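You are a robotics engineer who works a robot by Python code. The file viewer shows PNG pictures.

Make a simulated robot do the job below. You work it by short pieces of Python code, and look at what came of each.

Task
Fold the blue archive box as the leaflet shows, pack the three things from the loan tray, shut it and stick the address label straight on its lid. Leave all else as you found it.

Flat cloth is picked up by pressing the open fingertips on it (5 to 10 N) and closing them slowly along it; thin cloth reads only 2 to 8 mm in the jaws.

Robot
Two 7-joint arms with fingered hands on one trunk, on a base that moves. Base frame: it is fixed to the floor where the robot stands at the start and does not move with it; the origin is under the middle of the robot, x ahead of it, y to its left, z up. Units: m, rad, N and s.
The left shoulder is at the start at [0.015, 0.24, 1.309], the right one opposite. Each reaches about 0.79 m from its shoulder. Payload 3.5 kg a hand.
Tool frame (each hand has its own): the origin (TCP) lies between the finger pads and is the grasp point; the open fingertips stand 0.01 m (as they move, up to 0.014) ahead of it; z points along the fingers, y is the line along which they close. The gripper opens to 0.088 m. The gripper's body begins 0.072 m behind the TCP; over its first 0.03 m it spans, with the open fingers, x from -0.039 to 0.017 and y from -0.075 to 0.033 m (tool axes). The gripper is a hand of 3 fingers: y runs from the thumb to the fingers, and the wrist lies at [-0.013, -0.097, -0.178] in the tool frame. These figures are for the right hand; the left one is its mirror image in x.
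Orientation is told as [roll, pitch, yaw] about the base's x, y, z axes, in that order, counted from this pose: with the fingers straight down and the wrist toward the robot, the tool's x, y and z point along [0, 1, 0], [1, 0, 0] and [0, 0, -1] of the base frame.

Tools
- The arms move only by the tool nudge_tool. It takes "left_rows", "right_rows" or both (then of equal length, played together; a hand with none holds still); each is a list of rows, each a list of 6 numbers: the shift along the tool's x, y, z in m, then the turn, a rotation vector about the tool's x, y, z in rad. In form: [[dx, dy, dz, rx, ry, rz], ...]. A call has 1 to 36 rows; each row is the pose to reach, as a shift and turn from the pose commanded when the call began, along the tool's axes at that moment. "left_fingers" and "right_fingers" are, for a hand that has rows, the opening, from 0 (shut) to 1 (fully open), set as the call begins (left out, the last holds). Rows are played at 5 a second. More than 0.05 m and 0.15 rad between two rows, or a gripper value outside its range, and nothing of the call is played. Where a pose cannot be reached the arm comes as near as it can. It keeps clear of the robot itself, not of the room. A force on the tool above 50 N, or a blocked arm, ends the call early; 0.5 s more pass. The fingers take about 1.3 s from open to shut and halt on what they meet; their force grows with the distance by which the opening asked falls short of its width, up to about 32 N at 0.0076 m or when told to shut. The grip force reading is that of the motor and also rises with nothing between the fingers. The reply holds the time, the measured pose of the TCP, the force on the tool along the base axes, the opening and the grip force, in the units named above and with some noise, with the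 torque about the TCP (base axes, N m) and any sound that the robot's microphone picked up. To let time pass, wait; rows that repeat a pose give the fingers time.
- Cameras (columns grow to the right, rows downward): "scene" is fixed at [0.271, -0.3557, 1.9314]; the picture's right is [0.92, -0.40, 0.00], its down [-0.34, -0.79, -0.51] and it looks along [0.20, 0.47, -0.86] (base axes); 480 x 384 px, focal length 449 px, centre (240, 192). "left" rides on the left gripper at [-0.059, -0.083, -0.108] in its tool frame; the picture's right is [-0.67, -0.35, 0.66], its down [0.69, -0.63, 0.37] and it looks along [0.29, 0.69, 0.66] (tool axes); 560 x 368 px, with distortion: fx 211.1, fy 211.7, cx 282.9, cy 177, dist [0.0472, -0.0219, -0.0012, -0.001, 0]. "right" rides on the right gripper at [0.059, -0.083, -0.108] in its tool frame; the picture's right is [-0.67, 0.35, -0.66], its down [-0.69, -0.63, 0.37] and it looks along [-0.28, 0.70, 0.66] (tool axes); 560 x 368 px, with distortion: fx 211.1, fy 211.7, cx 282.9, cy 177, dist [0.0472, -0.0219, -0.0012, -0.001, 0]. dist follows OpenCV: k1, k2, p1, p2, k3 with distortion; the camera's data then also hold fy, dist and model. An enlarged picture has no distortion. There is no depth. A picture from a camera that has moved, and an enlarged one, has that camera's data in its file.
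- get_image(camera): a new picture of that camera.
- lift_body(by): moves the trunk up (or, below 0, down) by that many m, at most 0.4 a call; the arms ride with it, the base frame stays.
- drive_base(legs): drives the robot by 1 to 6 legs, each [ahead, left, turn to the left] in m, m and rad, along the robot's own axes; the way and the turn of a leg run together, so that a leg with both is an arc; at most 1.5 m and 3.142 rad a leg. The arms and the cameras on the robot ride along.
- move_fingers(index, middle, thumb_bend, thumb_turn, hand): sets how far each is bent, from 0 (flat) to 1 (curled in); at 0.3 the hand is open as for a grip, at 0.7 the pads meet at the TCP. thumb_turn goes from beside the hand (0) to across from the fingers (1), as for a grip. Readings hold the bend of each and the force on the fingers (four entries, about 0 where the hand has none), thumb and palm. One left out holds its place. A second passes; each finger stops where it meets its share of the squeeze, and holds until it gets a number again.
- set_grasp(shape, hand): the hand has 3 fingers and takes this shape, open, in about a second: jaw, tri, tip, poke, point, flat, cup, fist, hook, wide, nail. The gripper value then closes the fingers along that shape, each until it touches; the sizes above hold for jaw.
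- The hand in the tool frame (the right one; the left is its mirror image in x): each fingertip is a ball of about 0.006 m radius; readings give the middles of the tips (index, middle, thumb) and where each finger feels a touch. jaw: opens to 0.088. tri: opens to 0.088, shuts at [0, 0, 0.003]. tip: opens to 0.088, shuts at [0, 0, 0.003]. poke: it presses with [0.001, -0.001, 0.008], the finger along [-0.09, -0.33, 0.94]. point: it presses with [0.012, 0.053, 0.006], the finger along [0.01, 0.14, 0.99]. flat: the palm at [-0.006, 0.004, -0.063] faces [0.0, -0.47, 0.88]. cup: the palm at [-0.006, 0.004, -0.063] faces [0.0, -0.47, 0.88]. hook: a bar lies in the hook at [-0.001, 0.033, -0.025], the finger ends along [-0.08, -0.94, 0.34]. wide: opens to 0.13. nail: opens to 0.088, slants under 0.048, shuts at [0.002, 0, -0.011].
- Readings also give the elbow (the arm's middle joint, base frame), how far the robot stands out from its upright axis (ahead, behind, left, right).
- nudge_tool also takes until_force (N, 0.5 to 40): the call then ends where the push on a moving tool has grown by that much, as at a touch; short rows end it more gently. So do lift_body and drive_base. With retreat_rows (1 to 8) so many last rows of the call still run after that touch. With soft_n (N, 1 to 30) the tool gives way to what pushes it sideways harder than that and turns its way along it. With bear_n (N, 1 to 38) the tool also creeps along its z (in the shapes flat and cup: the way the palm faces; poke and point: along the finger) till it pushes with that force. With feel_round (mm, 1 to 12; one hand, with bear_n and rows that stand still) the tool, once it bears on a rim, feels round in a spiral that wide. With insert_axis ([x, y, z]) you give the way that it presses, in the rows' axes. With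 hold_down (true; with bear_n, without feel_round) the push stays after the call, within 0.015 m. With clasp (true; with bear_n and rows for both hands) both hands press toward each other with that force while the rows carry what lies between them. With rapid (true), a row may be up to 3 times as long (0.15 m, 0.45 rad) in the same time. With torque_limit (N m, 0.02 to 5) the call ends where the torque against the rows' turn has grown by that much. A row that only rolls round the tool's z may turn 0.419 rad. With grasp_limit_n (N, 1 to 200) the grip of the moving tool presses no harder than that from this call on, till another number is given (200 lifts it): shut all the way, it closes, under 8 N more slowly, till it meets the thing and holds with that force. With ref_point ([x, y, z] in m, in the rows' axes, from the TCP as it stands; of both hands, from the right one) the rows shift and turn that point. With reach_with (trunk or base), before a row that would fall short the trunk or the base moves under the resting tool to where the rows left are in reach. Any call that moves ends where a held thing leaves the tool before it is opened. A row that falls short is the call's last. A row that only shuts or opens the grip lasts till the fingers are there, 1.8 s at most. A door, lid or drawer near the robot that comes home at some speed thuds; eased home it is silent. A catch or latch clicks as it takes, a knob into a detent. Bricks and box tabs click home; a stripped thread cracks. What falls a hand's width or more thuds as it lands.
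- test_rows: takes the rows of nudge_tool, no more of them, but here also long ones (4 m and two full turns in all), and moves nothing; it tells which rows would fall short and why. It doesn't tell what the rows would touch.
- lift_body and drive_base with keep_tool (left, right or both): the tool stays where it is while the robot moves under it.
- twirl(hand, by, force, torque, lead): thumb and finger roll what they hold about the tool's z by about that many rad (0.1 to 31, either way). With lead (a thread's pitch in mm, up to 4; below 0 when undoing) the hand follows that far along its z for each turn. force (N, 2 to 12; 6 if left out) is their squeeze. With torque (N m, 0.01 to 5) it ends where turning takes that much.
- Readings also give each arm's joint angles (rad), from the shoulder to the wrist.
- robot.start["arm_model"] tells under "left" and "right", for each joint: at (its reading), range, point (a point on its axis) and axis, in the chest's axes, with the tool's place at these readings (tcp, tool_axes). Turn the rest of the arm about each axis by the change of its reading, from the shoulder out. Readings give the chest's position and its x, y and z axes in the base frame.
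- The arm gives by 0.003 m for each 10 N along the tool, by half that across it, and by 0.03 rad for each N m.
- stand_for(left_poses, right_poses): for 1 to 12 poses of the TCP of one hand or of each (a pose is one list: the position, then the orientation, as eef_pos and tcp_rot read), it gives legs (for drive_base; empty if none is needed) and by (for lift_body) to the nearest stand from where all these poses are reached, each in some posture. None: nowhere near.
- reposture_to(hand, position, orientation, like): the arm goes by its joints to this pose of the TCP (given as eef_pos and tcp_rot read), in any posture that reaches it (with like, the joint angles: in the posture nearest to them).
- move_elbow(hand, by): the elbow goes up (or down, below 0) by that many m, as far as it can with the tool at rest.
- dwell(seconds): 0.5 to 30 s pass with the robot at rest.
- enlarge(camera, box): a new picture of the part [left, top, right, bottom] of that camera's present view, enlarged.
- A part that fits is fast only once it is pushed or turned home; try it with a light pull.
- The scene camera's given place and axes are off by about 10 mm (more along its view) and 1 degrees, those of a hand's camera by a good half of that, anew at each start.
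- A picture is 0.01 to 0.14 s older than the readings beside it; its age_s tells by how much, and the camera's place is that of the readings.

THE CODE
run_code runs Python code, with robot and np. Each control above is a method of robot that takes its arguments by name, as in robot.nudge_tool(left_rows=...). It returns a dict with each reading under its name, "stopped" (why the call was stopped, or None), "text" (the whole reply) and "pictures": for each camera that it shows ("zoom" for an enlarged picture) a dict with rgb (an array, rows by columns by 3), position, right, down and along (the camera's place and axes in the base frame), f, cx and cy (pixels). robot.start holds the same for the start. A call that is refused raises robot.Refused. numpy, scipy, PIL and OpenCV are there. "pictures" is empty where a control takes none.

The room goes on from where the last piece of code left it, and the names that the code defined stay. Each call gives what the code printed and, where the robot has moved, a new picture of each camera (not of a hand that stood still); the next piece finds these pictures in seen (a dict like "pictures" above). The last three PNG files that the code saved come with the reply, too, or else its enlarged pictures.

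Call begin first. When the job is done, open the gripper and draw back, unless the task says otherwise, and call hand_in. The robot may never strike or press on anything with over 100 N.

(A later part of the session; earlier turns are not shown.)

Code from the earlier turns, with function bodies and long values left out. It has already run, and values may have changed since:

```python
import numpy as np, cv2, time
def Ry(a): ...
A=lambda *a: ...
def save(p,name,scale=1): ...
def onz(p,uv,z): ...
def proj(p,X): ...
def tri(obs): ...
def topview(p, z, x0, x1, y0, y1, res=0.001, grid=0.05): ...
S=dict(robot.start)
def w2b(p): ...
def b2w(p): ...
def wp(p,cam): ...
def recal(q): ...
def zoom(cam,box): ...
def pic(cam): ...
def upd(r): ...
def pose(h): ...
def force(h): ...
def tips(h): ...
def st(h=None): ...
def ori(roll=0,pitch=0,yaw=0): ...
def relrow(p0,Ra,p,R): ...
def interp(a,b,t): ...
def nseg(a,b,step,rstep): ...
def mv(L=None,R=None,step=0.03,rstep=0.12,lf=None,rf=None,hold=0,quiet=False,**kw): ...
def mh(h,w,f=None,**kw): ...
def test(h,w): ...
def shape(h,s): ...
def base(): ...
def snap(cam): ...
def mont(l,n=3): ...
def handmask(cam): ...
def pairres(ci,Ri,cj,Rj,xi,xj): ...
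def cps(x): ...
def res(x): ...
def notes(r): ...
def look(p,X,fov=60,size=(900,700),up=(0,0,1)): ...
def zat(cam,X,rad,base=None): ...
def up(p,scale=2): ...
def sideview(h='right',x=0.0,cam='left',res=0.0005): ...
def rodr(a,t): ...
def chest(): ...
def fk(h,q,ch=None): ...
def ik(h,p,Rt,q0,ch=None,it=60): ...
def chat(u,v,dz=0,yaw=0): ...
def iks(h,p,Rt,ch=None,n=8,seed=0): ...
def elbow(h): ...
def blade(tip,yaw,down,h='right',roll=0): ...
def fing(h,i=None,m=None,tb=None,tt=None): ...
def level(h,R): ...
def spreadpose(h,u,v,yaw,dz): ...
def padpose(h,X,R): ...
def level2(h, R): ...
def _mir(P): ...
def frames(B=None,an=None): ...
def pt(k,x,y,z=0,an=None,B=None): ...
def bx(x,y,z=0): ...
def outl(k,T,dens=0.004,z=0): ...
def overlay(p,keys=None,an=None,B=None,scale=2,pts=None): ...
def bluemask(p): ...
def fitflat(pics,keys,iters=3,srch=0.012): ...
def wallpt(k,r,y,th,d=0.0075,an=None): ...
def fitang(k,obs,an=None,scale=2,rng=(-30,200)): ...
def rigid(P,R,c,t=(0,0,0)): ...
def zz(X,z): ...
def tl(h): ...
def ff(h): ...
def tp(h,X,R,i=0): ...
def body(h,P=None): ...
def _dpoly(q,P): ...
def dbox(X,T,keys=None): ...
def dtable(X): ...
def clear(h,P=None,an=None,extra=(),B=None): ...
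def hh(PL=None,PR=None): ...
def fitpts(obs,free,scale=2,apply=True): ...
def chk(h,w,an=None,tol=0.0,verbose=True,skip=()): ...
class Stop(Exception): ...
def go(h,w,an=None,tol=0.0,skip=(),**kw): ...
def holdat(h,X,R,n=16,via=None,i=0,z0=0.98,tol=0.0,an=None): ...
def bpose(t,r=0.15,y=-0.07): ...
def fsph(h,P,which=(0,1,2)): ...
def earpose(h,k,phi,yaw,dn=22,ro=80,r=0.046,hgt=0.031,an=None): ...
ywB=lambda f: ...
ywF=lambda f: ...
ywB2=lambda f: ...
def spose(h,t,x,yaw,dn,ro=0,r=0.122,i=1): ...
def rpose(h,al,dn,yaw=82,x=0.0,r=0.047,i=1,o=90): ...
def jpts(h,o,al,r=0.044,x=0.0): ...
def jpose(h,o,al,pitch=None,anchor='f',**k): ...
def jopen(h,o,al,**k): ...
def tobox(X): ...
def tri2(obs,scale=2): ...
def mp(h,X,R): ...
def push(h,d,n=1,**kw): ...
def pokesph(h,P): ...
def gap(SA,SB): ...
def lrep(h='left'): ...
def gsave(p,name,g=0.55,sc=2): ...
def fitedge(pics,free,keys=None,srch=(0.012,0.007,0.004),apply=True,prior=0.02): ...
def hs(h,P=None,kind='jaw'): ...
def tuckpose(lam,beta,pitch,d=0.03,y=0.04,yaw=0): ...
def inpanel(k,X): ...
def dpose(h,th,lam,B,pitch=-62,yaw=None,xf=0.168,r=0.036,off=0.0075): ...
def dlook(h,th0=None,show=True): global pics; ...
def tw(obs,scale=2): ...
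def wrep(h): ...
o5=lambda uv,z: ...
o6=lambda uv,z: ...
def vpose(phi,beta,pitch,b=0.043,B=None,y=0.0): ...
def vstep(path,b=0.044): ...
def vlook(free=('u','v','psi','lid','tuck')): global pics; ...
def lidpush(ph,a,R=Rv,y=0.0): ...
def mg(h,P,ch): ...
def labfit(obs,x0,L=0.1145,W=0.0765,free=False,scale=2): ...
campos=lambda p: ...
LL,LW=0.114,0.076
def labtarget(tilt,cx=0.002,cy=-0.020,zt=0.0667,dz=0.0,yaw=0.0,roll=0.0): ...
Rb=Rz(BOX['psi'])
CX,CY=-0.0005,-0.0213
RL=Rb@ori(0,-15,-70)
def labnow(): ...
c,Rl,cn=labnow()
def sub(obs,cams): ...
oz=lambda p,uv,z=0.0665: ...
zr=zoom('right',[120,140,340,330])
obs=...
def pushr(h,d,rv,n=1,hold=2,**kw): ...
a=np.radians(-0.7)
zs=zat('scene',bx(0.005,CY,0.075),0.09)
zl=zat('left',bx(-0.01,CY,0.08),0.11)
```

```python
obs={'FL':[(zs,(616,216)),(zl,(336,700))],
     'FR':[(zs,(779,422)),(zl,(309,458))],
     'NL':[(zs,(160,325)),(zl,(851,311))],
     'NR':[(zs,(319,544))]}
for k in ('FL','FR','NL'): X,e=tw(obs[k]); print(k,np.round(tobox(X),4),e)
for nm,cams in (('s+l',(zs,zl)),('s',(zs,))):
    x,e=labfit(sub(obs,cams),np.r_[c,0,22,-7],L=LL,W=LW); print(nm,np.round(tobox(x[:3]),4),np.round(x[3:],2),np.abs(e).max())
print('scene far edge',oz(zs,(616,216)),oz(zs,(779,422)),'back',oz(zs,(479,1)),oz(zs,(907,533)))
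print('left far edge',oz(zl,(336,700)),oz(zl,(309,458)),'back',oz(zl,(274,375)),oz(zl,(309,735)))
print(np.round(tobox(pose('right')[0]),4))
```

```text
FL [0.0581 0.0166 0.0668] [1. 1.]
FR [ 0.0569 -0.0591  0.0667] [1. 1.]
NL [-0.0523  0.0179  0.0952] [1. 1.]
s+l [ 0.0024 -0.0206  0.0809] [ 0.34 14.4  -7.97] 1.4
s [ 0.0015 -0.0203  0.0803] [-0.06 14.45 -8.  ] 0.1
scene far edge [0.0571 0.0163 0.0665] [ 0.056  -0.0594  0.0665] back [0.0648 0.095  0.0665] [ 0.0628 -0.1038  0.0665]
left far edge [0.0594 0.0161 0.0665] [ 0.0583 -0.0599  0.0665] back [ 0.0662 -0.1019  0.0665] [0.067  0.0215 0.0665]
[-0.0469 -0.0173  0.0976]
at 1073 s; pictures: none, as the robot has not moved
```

```python
a=np.radians(0.4)
r=pushr('right',Rb@A(0,-0.104*a,0),[0,0,a],2,hold=3); lrep('right')
from scipy.ndimage import map_coordinates
def edgeline(p,X0,X1,nvec,z,srch=0.004,chan='lum',n=25,sign=None):
    """find the strongest edge near the segment X0-X1 (box frame, on plane z); returns angle and offset"""
    im=np.asarray(p['rgb']).astype(float); g=im.sum(2) if chan=='lum' else (im[...,0]-im[...,2])
    P=[]
    for t in np.linspace(0,1,n):
        c_=np.array(X0)+(np.array(X1)-np.array(X0))*t; ss=np.linspace(-srch,srch,81)
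        uv=proj(p,np.array([bx(c_[0]+s*nvec[0],c_[1]+s*nvec[1],z) for s in ss]))
        if uv.min()<1 or uv[:,0].max()>g.shape[1]-2 or uv[:,1].max()>g.shape[0]-2: continue
        v=map_coordinates(g,[uv[:,1],uv[:,0]],order=3,prefilter=True); d=np.convolve(np.gradient(v),np.ones(5)/5,'same'); d=np.abs(d) if sign is None else d*sign
        j=np.argmax(d[3:-3])+3; P.append(c_+ss[j]*np.array(nvec))
    P=np.array(P); 
    if abs(nvec[0])>0.5:
        k=np.polyfit(P[:,1],P[:,0],1); return round(-np.degrees(np.arctan(k[0])),2),round(np.polyval(k,CY),4),round(1000*np.std(P[:,0]-np.polyval(k,P[:,1])),2),len(P)
    k=np.polyfit(P[:,0],P[:,1],1); return round(np.degrees(np.arctan(k[0])),2),round(np.polyval(k,0),4),round(1000*np.std(P[:,1]-np.polyval(k,P[:,0])),2),len(P)
def farcheck():
    global zs,zl
    zs=zat('scene',bx(0.01,CY,0.07),0.095); zl=zat('left',bx(0.01,CY,0.07),0.11)
    for nm,p,o in (('scene',zs,0),('left',zl,0.002)):
        print(nm,'label far',edgeline(p,(0.0565+o,0.012),(0.0565+o,-0.055),(1,0),0.0665,sign=-1),'back',edgeline(p,(0.064+o,0.04),(0.064+o,-0.09),(1,0),0.0665,chan='rb',sign=1))
farcheck(); save(zs,'z.png',2)
```

```text
[-0.4  0.3 -0.3] [8.8, 3.7, 0.0, 0.0, 12.4, 0.0] 0.0 [-0.3  0.5  0. ] [[-0.043, -0.017, 0.098], [-0.043, -0.029, 0.098], [-0.046, -0.02, 0.091]]
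scene label far (np.float64(-0.06), np.float64(0.0564), np.float64(0.03), 25) back (np.float64(0.01), np.float64(0.0649), np.float64(0.03), 25)
left label far (np.float64(-0.17), np.float64(0.0589), np.float64(0.05), 25) back (np.float64(-0.1), np.float64(0.067), np.float64(0.04), 23)
at 1074 s; pictures: scene, z.png
```

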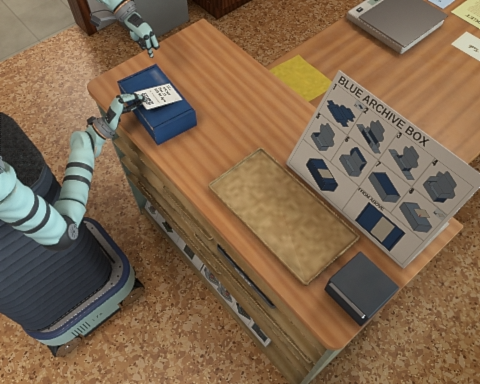

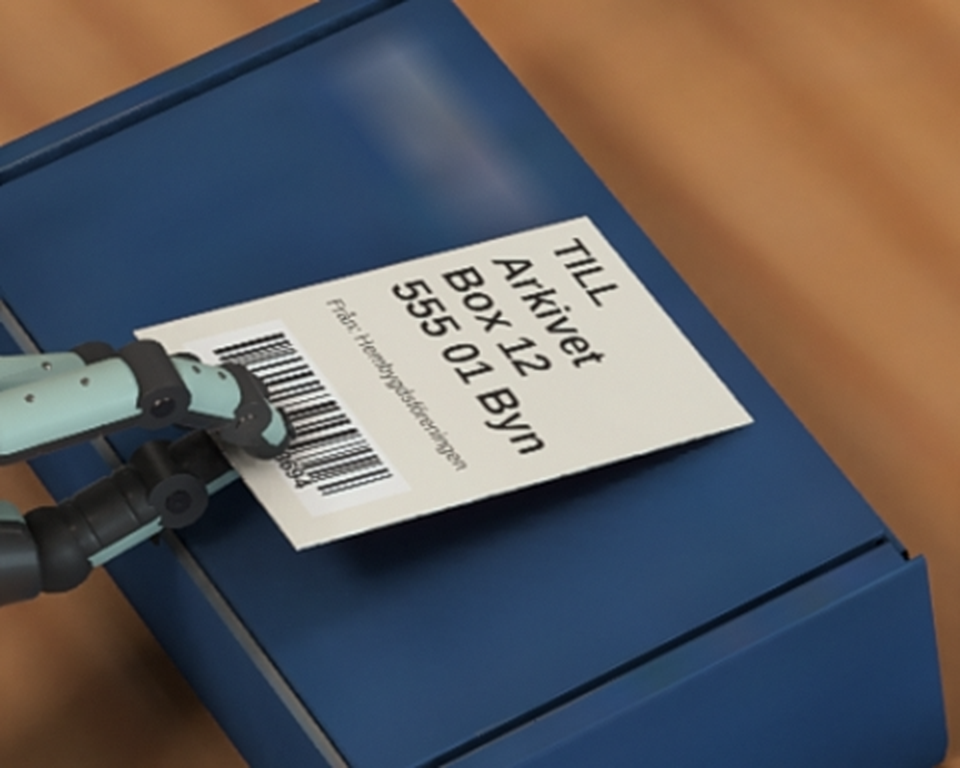

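```python
PLh=tp('left',bx(0.046,CY,0.084),RL); PLa=tp('left',bx(0.05,CY+0.01,0.13),RL)
print(gap(hs('left',PLh,'poke'),hs('right')), gap(hs('left',PLa,'poke'),hs('right')))
print({k:np.round(tobox(v[0]),3).tolist() for k,v in body('left',PLh).items()})
fd=RL@A(0.09,-0.33,0.94); print(Rb.T@fd)
go('left',[PLa,PLh],step=0.015,hold=3); lrep('left')
zs=zat('scene',bx(0.01,CY,0.08),0.095); save(zs,'z.png',2)
```

```text
(0.064, 'pk6', 'f0_1.0') (0.084, 'pk6', 'f0_1.0')
{'cam': [-0.045, 0.063, 0.169], 'strut': [-0.018, 0.058, 0.17], 'flange': [0.033, 0.06, 0.169], 'wrist0': [0.02, 0.094, 0.19], 'wrist': [0.012, 0.117, 0.233], 'palm': [0.04, 0.018, 0.168], 'knI': [0.045, -0.029, 0.157], 'knM': [0.062, -0.023, 0.157], 'thb': [0.031, 0.019, 0.143]}
[ 0.0588  0.1017 -0.9934]
[ 0.3  0.3 -0.2] [0.1, 0.0, 0.0, 0.0, 0.0, 0.1] 0.0 [ 0.  -0.6  0.6] [[0.045, -0.021, 0.082], [0.049, -0.003, 0.122], [0.038, -0.009, 0.118]]
at 1077 s; pictures: scene, left, z.png
```

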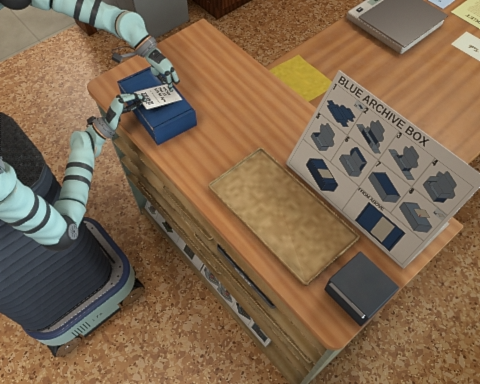

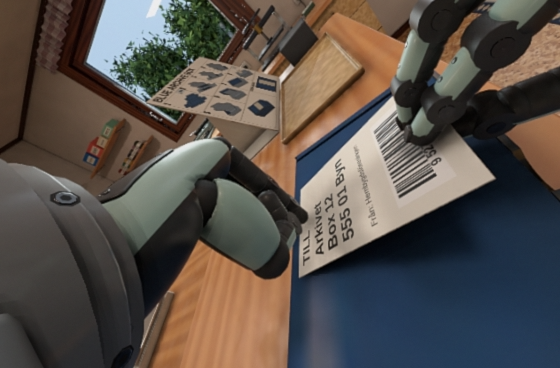

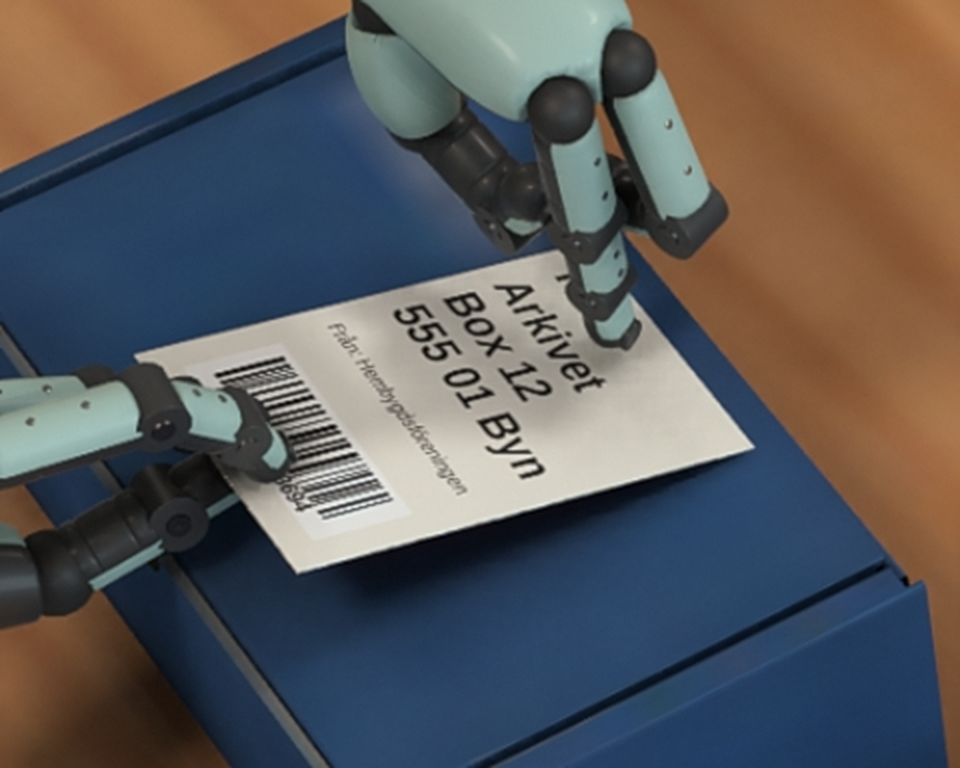

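```python
push('left',Rb@A(0.001,0,-0.004),2,hold=2); lrep('left')
for i in range(4):
    if ff('left')[0]>1.0: break
    push('left',A(0,0,-0.001),1,hold=2); lrep('left')
r=upd(robot.nudge_tool(left_rows=[[0,0,0,0,0,0]]*8,bear_n=4,hold_down=True)); print(notes(r)); lrep('left'); lrep('right')
farcheck(); save(zs,'z.png',2)
```

```text
[ 0.4 -0.1  0.2] [0.1, 0.0, 0.0, 0.0, 0.1, 0.0] 0.0 [-0.   0.3  0. ] [[0.046, -0.021, 0.079], [0.05, -0.003, 0.119], [0.039, -0.009, 0.115]]
[ 0.2 -0.6  1.3] [1.1, 0.0, 0.1, 0.0, 0.1, 0.1] 0.0 [-0.2 -0.   1.3] [[0.046, -0.019, 0.078], [0.05, -0.001, 0.118], [0.039, -0.008, 0.114]]

[ 0.9 -1.3  1.7] [3.1, 0.0, 0.0, 0.0, 0.0, 0.1] 0.0 [-1.1 -0.2  0.5] [[0.045, -0.02, 0.08], [0.05, -0.003, 0.119], [0.039, -0.009, 0.115]]
[-1.1 -0.2  0.5] [8.6, 3.7, 0.0, 0.1, 12.4, 0.0] 0.0 [ 0.9 -1.3  1.7] [[-0.043, -0.017, 0.098], [-0.043, -0.029, 0.099], [-0.046, -0.02, 0.092]]
scene label far (np.float64(-1.17), np.float64(0.0566), np.float64(0.98), 25) back (np.float64(-0.7), np.float64(0.0653), np.float64(0.68), 25)
left label far (np.float64(-0.9), np.float64(0.0593), np.float64(1.26), 25) back (np.float64(-0.08), np.float64(0.0659), np.float64(1.66), 23)
at 1081 s; pictures: scene, left, z.png
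```

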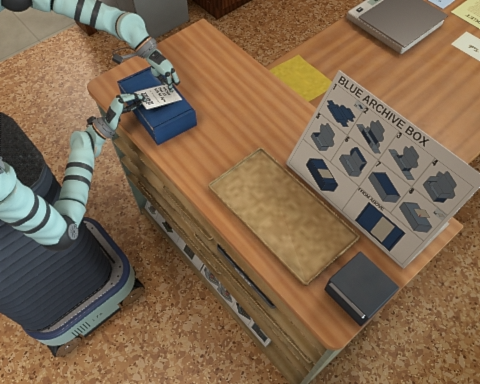

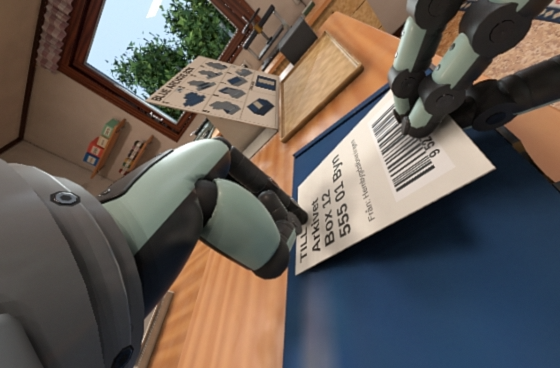

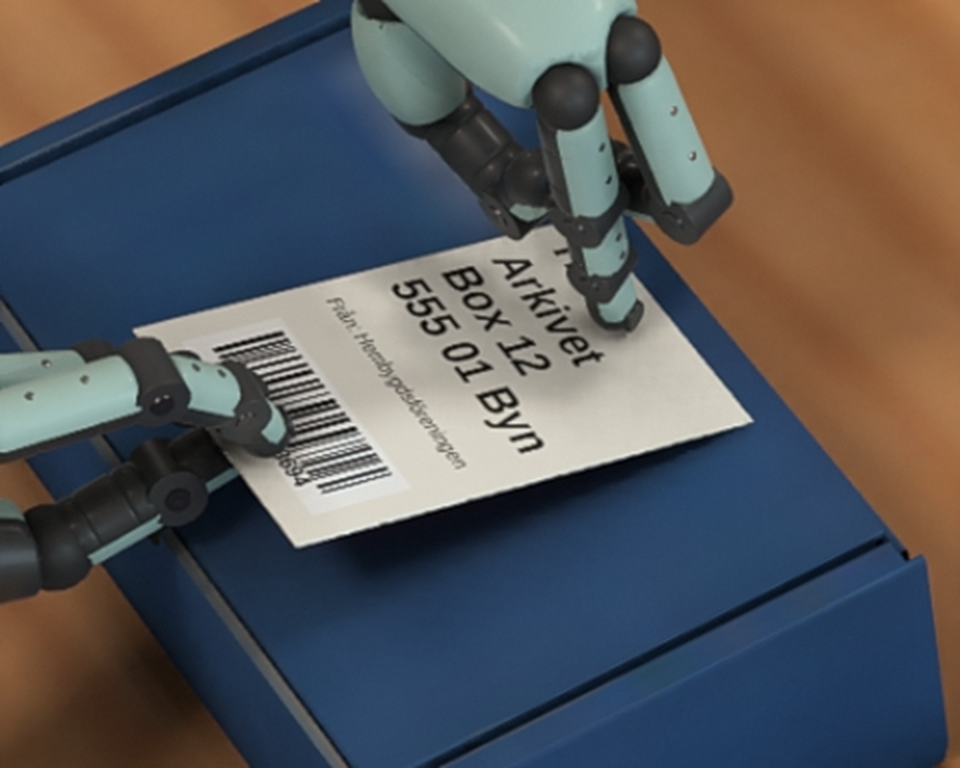

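```python
def mf(t=1.0):
    r=upd(robot.dwell(seconds=t)); 
    o={h:np.round(Rb.T@b2w(r[h+'_mean force']),2) for h in ('left','right') if h+'_mean force' in r}
    print(o,ff('left'),ff('right'),notes(r)); return r
r=mf(1.5); lrep('left')
```

```text
{'left': array([ 0.85, -1.16,  3.77]), 'right': array([-0.52,  0.34,  0.18])} [3.8, 0.0, 0.1, 0.0, 0.1, 0.1] [8.4, 4.1, 0.0, 0.0, 12.7, 0.0] 
[-0.3 -0.6  4.4] [3.8, 0.0, 0.1, 0.0, 0.1, 0.1] 0.0 [-0.4  0.3 -0.3] [[0.045, -0.018, 0.079], [0.05, -0.002, 0.119], [0.039, -0.008, 0.115]]
at 1083 s; pictures: scene
```

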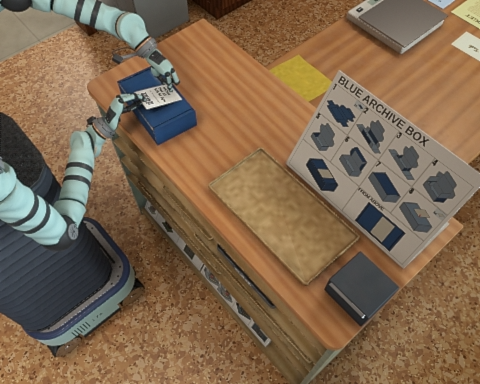

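```python
pushr('left',Rb@A(0.0003,-0.0006,0),[0,0,0],2,hold=5,bear_n=4,hold_down=True); mf(1.0)
print(S['right_bend'])
r=upd(robot.move_fingers(index=0.62,middle=0.62,hand='right')); print(notes(r),S['right_bend']); lrep('right'); lrep('left')
zs=zat('scene',bx(0.01,CY,0.07),0.095); save(zs,'z.png',2)
zl=zat('left',bx(-0.03,CY,0.085),0.08); save(zl,'z2.png',2)
```

```text
{'left': array([0.79, 1.16, 4.18]), 'right': array([-0.18, -0.29,  0.1 ])} [4.0, 0.0, 0.1, 0.0, 0.0, 0.0] [8.5, 4.1, 0.1, 0.1, 12.7, 0.0] 
[0.71, 0.71, 0.7, 1.0]
 [0.64, 0.64, 0.72, 1.0]
[-0.4 -0.4  0.6] [0.1, 0.1, 0.0, 0.1, 0.4, 0.0] 0.0011 [ 0.7 -0.4  4. ] [[-0.04, -0.018, 0.105], [-0.041, -0.029, 0.107], [-0.045, -0.019, 0.091]]
[ 0.7 -0.4  4. ] [4.0, 0.0, 0.0, 0.1, 0.0, 0.0] 0.0 [-0.4 -0.4  0.6] [[0.048, -0.022, 0.079], [0.051, -0.004, 0.117], [0.04, -0.011, 0.113]]
at 1086 s; pictures: scene, z.png, z2.png
```

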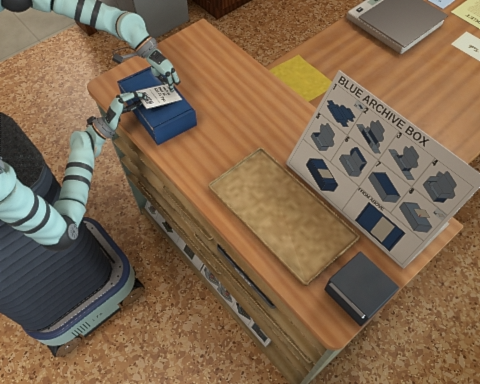

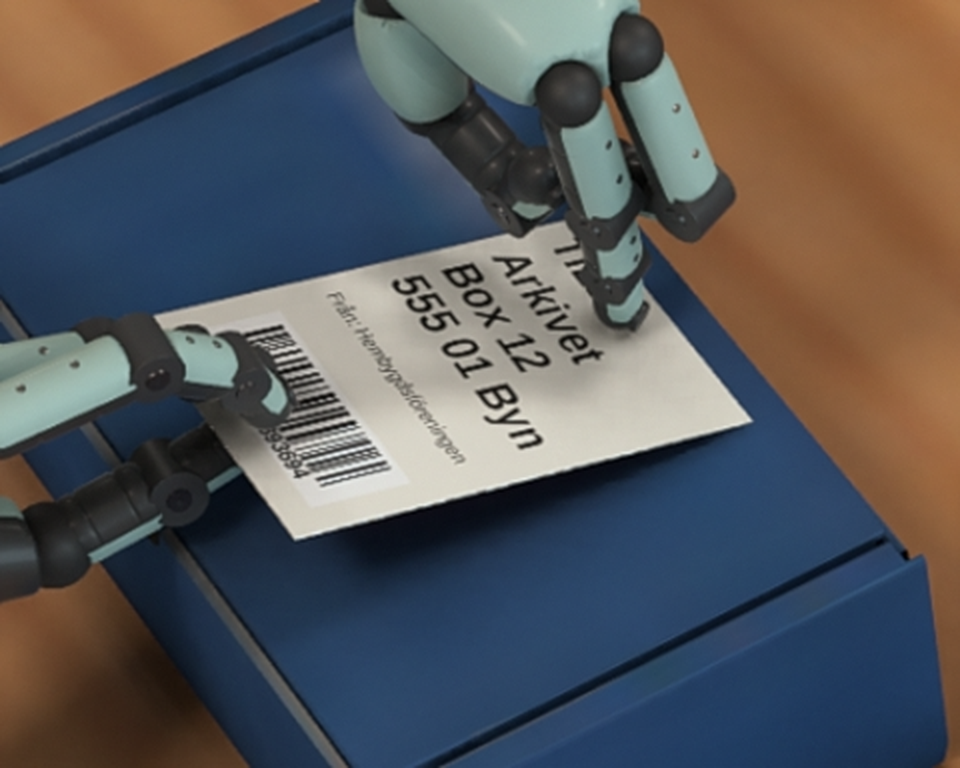

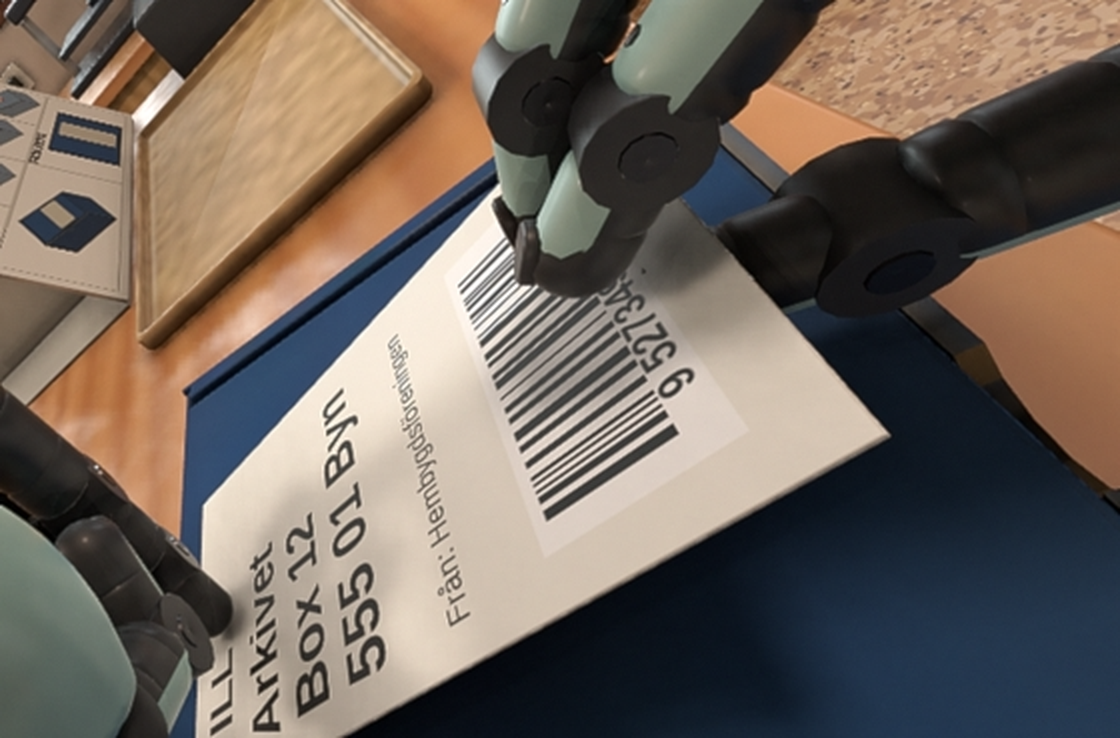

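```python
r=upd(robot.move_fingers(index=0.5,middle=0.5,hand='right')); print(notes(r),S['right_bend'],tl('right'))
pR,RR=pose('right'); T0=tobox(tips('right')[2]); print(T0, np.round(Rb.T@RR[:,2],3))
Ryb=lambda a: Rb@Ry(a)@Rb.T
def thpose(a,x,z): return tp('right',bx(x,T0[1],z),Ryb(a)@RR,2)
W=[thpose(12,-0.0465,0.088),thpose(24,-0.048,0.083),thpose(36,-0.0495,0.0785)]
print(test('right',W)[:300])
for P in W:
    ip=tobox(P[0]+P[1]@A(-0.0007,-0.0207,-0.0126)); print(np.round(ip,4),clear('right',P),gap(hs('right',P),hs('left',None,'poke')))
```

```text
[0.51, 0.5, 0.72, 1.0] [[ 0.0047  0.0272  0.0039]
 [-0.0105  0.0263  0.0031]
 [-0.0006 -0.0043  0.0026]]
[-0.0444 -0.0191  0.0909] [ 0.978  0.003 -0.21 ]
every row is in reach
right fingertips at the last pose, as now bent (base frame): [[0.376, 0.566, 0.981], [0.379, 0.551, 0.981], [0.352, 0.557, 0.961]]
[-0.0671 -0.0184  0.0793] [(0.04, 'thb', 'F'), (0.056, 'flange', 'F'), (0.059, 'palm', 'F')] (0.052, 'f0_1.0', 'thb')
[-0.0699 -0.0184  0.0787] [(0.044, 'thb', 'F'), (0.061, 'flange', 'F'), (0.063, 'palm', 'F')] (0.05, 'f0_1.0', 'pk6')
[-0.0718 -0.0184  0.0789] [(0.047, 'thb', 'F'), (0.065, 'flange', 'F'), (0.066, 'palm', 'F')] (0.046, 'f0_1.0', 'pk6')
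at 1088 s; pictures: scene, right
```

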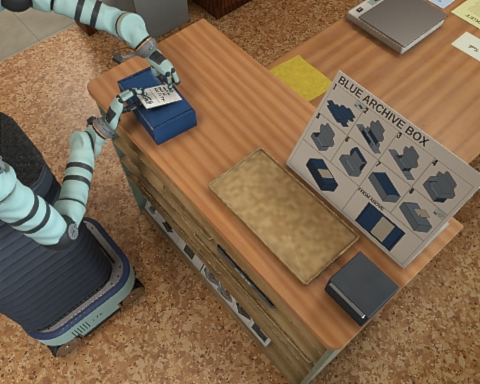

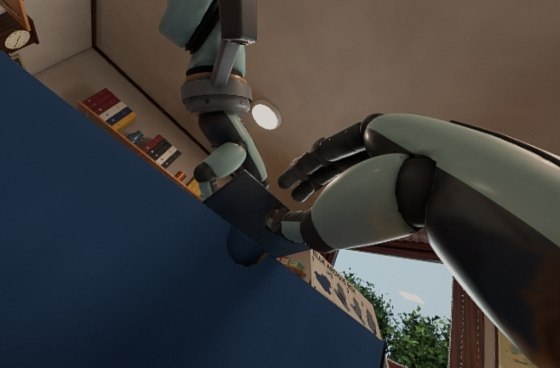

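```python
for P in W[:2]:
    r=mh('right',[P],step=0.002,rstep=0.025,hold=1); lrep('right'); print('   L',ff('left'),np.round(tobox(tips('left')[0]),4))
    if ff('right')[4]>2 or r['stopped']: break
zs=zat('scene',bx(0.01,CY,0.07),0.095); save(zs,'z.png',2)
zl=zat('left',bx(-0.03,CY,0.085),0.08); save(zl,'z2.png',2)
```

```text
[-0.  -0.7 -1.3] [0.0, 0.0, 0.0, 0.1, 0.4, 0.0] 0.0175 [0.8 0.6 3.4] [[-0.033, -0.015, 0.119], [-0.034, -0.03, 0.118], [-0.047, -0.019, 0.091]]
   L [4.1, 0.0, 0.0, 0.0, 0.0, 0.1] [ 0.0476 -0.0209  0.0778]
[-0.6  0.5  0.2] [0.0, 0.0, 0.0, 0.0, 0.4, 0.1] 0.0175 [ 1.  -0.8  3.5] [[-0.029, -0.016, 0.106], [-0.03, -0.031, 0.105], [-0.049, -0.02, 0.081]]
   L [3.9, 0.0, 0.0, 0.0, 0.0, 0.0] [ 0.0471 -0.0193  0.0779]
at 1092 s; pictures: scene, right, z.png, z2.png
```

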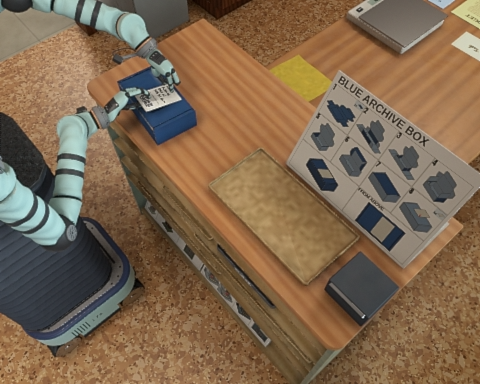

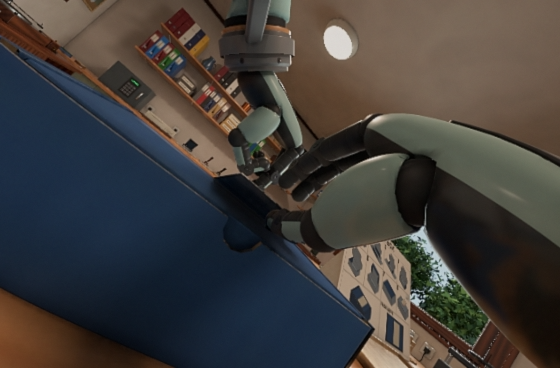

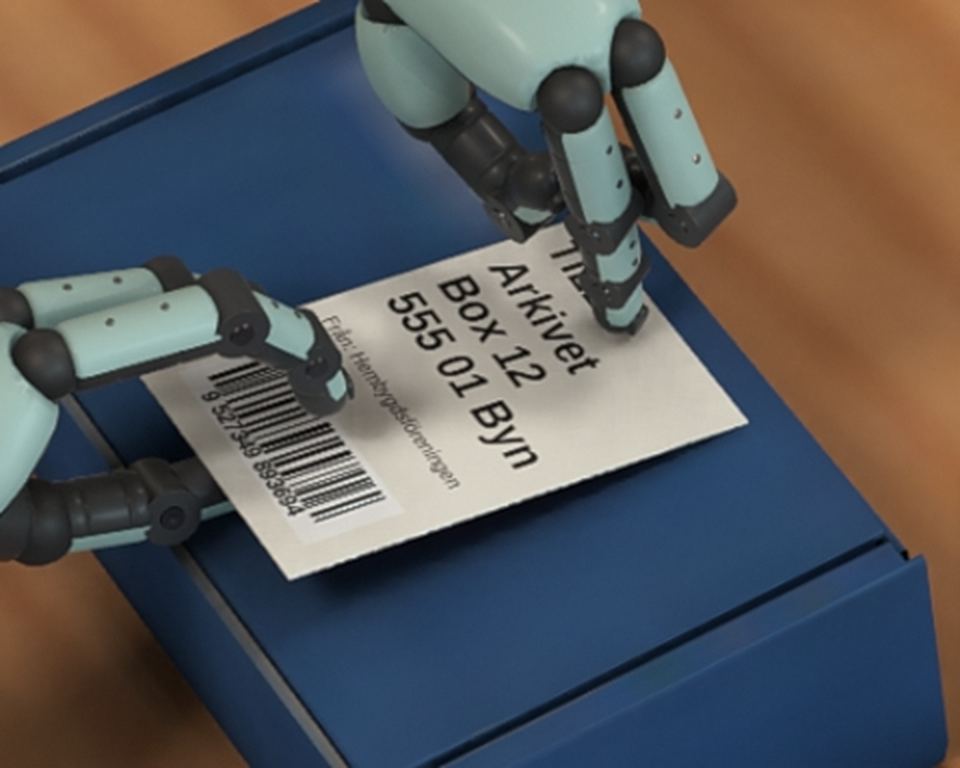

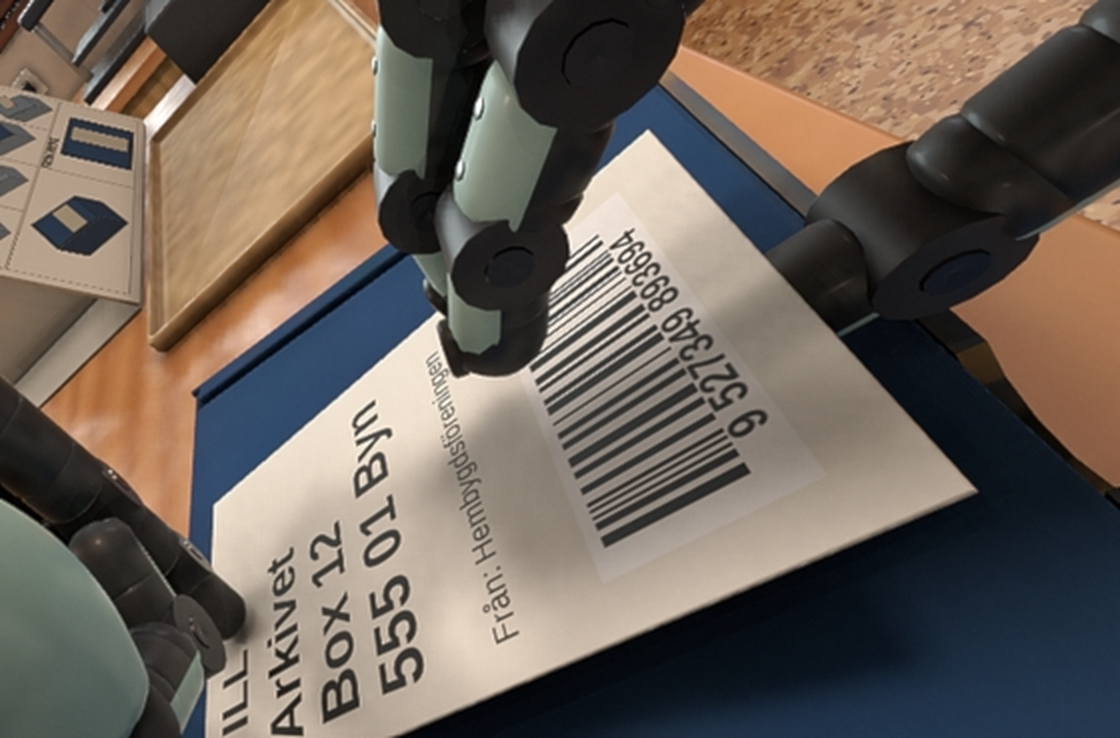

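```python
obs={'FR':[(zs,(748,423)),(zl,(213,504))],
     'NR':[(zs,(289,580)),(zl,(648,130))],
     'NL':[(zl,(977,491))]}
for k in ('FR','NR'): X,e=tw(obs[k]); print(k,np.round(tobox(X),4),e)
x,e=labfit(obs,np.r_[c,0,10,-7],L=LL,W=LW); print(np.round(tobox(x[:3]),4),np.round(x[3:],2),np.abs(e).max())
print('label far',edgeline(zs,(0.0555,-0.028),(0.0555,-0.056),(1,0),0.0665,sign=-1),'back',edgeline(zs,(0.064,-0.01),(0.064,-0.095),(1,0),0.0665,chan='rb',sign=1))
print(S.get('right_touch'))
```

```text
FR [ 0.0555 -0.0589  0.067 ] [0.8 0.8]
NR [-0.0566 -0.0582  0.0856] [0.7 0.7]
[ 0.0003 -0.0206  0.0764] [ 0.34  9.58 -7.72] 1.0
label far (np.float64(-0.63), np.float64(0.0556), np.float64(0.04), 25) back (np.float64(0.07), np.float64(0.0649), np.float64(0.04), 25)
[None, None, [-0.0004, 0.0002, -0.003]]
at 1092 s; pictures: none, as the robot has not moved
```

```python
pR,RR2=pose('right'); tt=RR2@tl('right')[2]
d=Rb@A(-0.001,-0.001,-0.004)+tt-Ryb(12)@tt
r=pushr('right',d,Rb@A(0,np.radians(12),0),10,hold=2); lrep('right'); print('   L',ff('left'),np.round(tobox(tips('left')[0]),4))
zs=zat('scene',bx(0.01,CY,0.07),0.095); save(zs,'z.png',2)
zl=zat('left',bx(-0.03,CY,0.085),0.08); save(zl,'z2.png',2)
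print('label far',edgeline(zs,(0.0555,-0.028),(0.0555,-0.056),(1,0),0.0665,sign=-1),'back',edgeline(zs,(0.064,-0.01),(0.064,-0.095),(1,0),0.0665,chan='rb',sign=1))
zr=zoom('right',[190,150,340,270]); gsave(zr,'z3.png')
```

```text
[-1.   0.2 -0.4] [0.0, 0.0, 0.0, 0.0, 0.6, 0.1] 0.0174 [ 0.9 -0.6  3.9] [[-0.025, -0.017, 0.097], [-0.027, -0.032, 0.097], [-0.049, -0.021, 0.077]]
   L [4.1, 0.0, 0.1, 0.0, 0.0, 0.0] [ 0.0477 -0.0179  0.0757]
label far (np.float64(-0.59), np.float64(0.0553), np.float64(0.04), 25) back (np.float64(0.04), np.float64(0.0649), np.float64(0.04), 25)
at 1095 s; pictures: scene, right, z.png, z2.png, z3.png
```

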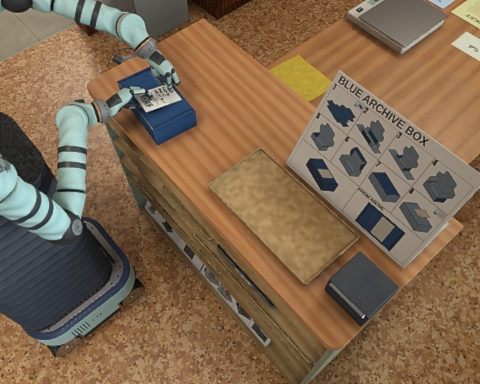

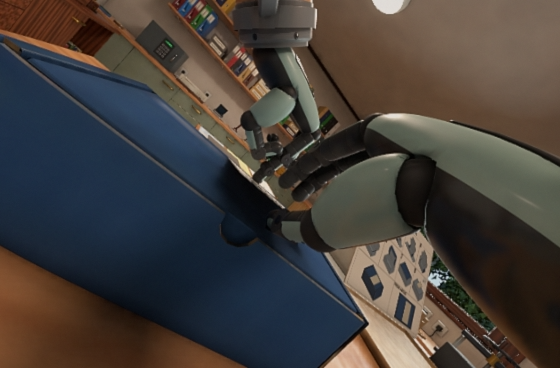

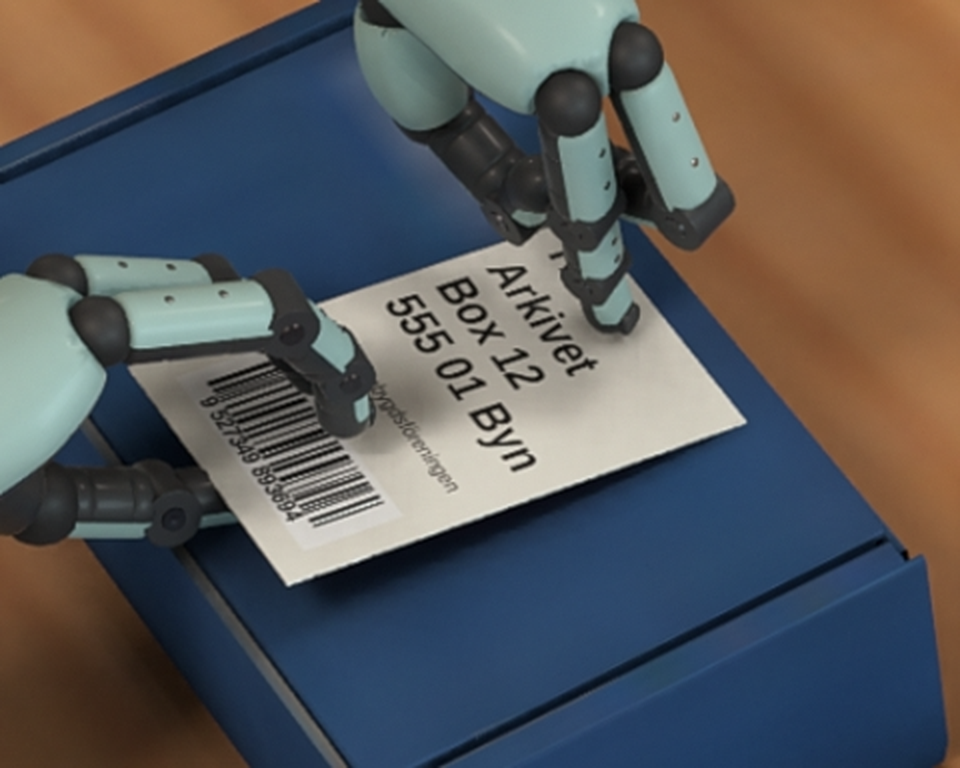

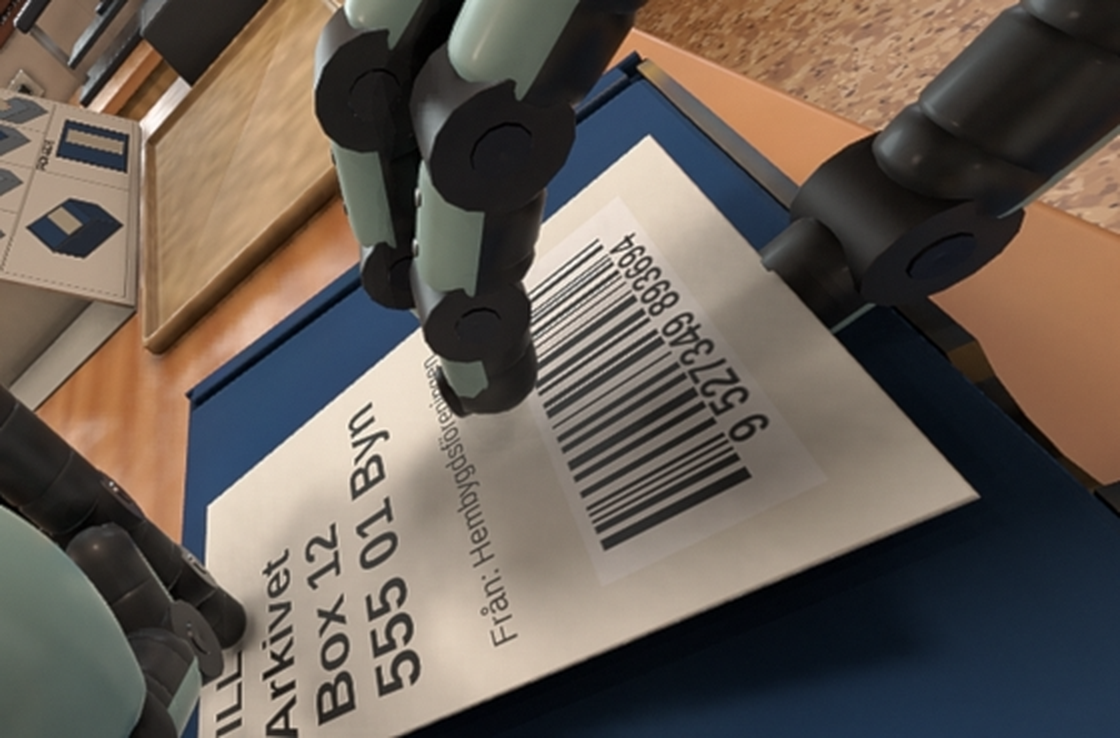

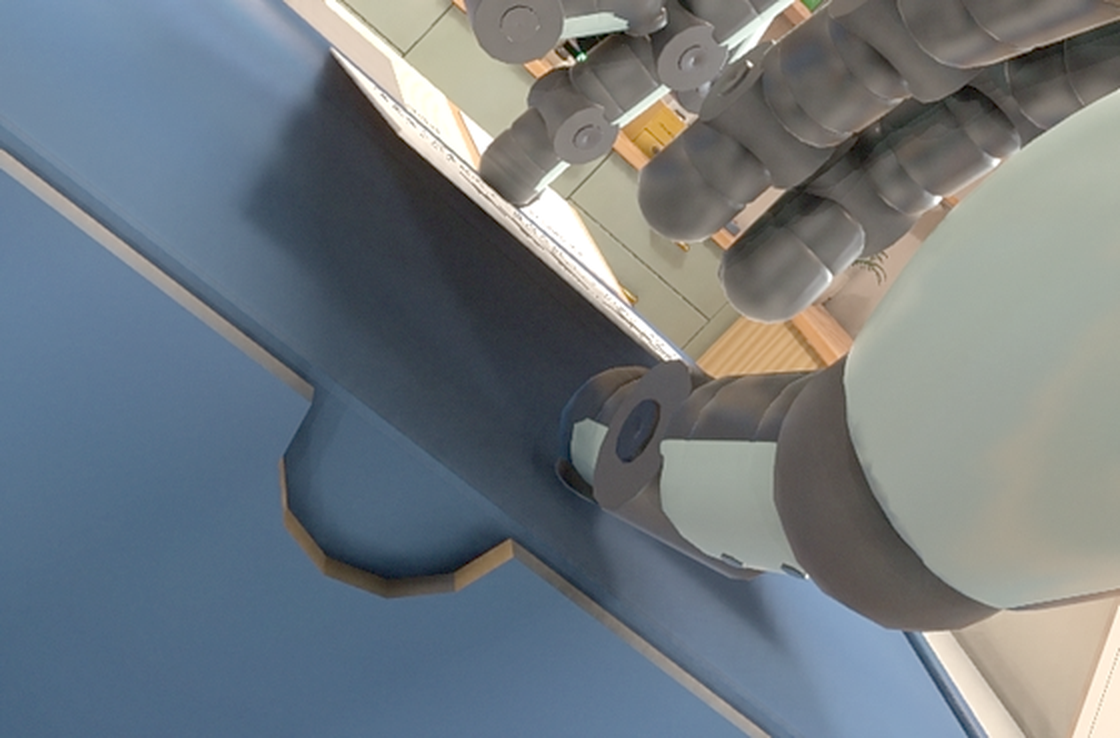

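```python
for i in range(4):
    r=push('right',Rb@A(-0.005,0,0),6,hold=1); lrep('right'); print('   L',ff('left'),np.round(tobox(tips('left')[0]),4))
    if ff('right')[4]>3 or r['stopped']: break
zs=zat('scene',bx(0.01,CY,0.07),0.095); save(zs,'z.png',2)
zl=zat('left',bx(-0.03,CY,0.075),0.08); save(zl,'z2.png',2)
print('label far',edgeline(zs,(0.0555,-0.028),(0.0555,-0.056),(1,0),0.0665,sign=-1),'back',edgeline(zs,(0.064,-0.01),(0.064,-0.095),(1,0),0.0665,chan='rb',sign=1))
zr=zoom('right',[150,130,340,280]); gsave(zr,'z3.png')
```

```text
[ 0.  -0.3 -0.4] [0.1, 0.0, 0.0, 0.0, 0.4, 0.0] 0.0174 [-0.2  1.1  4.1] [[-0.029, -0.016, 0.099], [-0.031, -0.031, 0.098], [-0.054, -0.02, 0.078]]
   L [4.3, 0.1, 0.0, 0.0, 0.0, 0.1] [ 0.0464 -0.0199  0.0767]
[-0.3  0.4 -0.5] [0.1, 0.0, 0.0, 0.0, 0.3, 0.1] 0.0174 [-0.7  0.9  4. ] [[-0.035, -0.016, 0.099], [-0.037, -0.032, 0.098], [-0.059, -0.02, 0.078]]
   L [3.4, 0.1, 0.1, 0.0, 0.0, 0.1] [ 0.0464 -0.02    0.0765]
[0.7 0.3 0.8] [0.1, 0.1, 0.0, 0.0, 0.0, 0.0] 0.0171 [-0.3  0.1  2.1] [[-0.039, -0.017, 0.098], [-0.041, -0.032, 0.097], [-0.064, -0.021, 0.078]]
   L [2.7, 0.0, 0.1, 0.0, 0.0, 0.1] [ 0.0468 -0.0192  0.0754]
[0.2 0.2 0.2] [0.0, 0.0, 0.1, 0.1, 0.1, 0.1] 0.0171 [0.2 0.  4. ] [[-0.045, -0.016, 0.098], [-0.047, -0.031, 0.097], [-0.07, -0.021, 0.078]]
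   L [4.1, 0.0, 0.1, 0.1, 0.0, 0.1] [ 0.0464 -0.0188  0.0754]
label far (np.float64(-0.39), np.float64(0.0553), np.float64(0.04), 25) back (np.float64(0.05), np.float64(0.0648), np.float64(0.04), 25)
at 1101 s; pictures: scene, right, z.png, z2.png, z3.png
```

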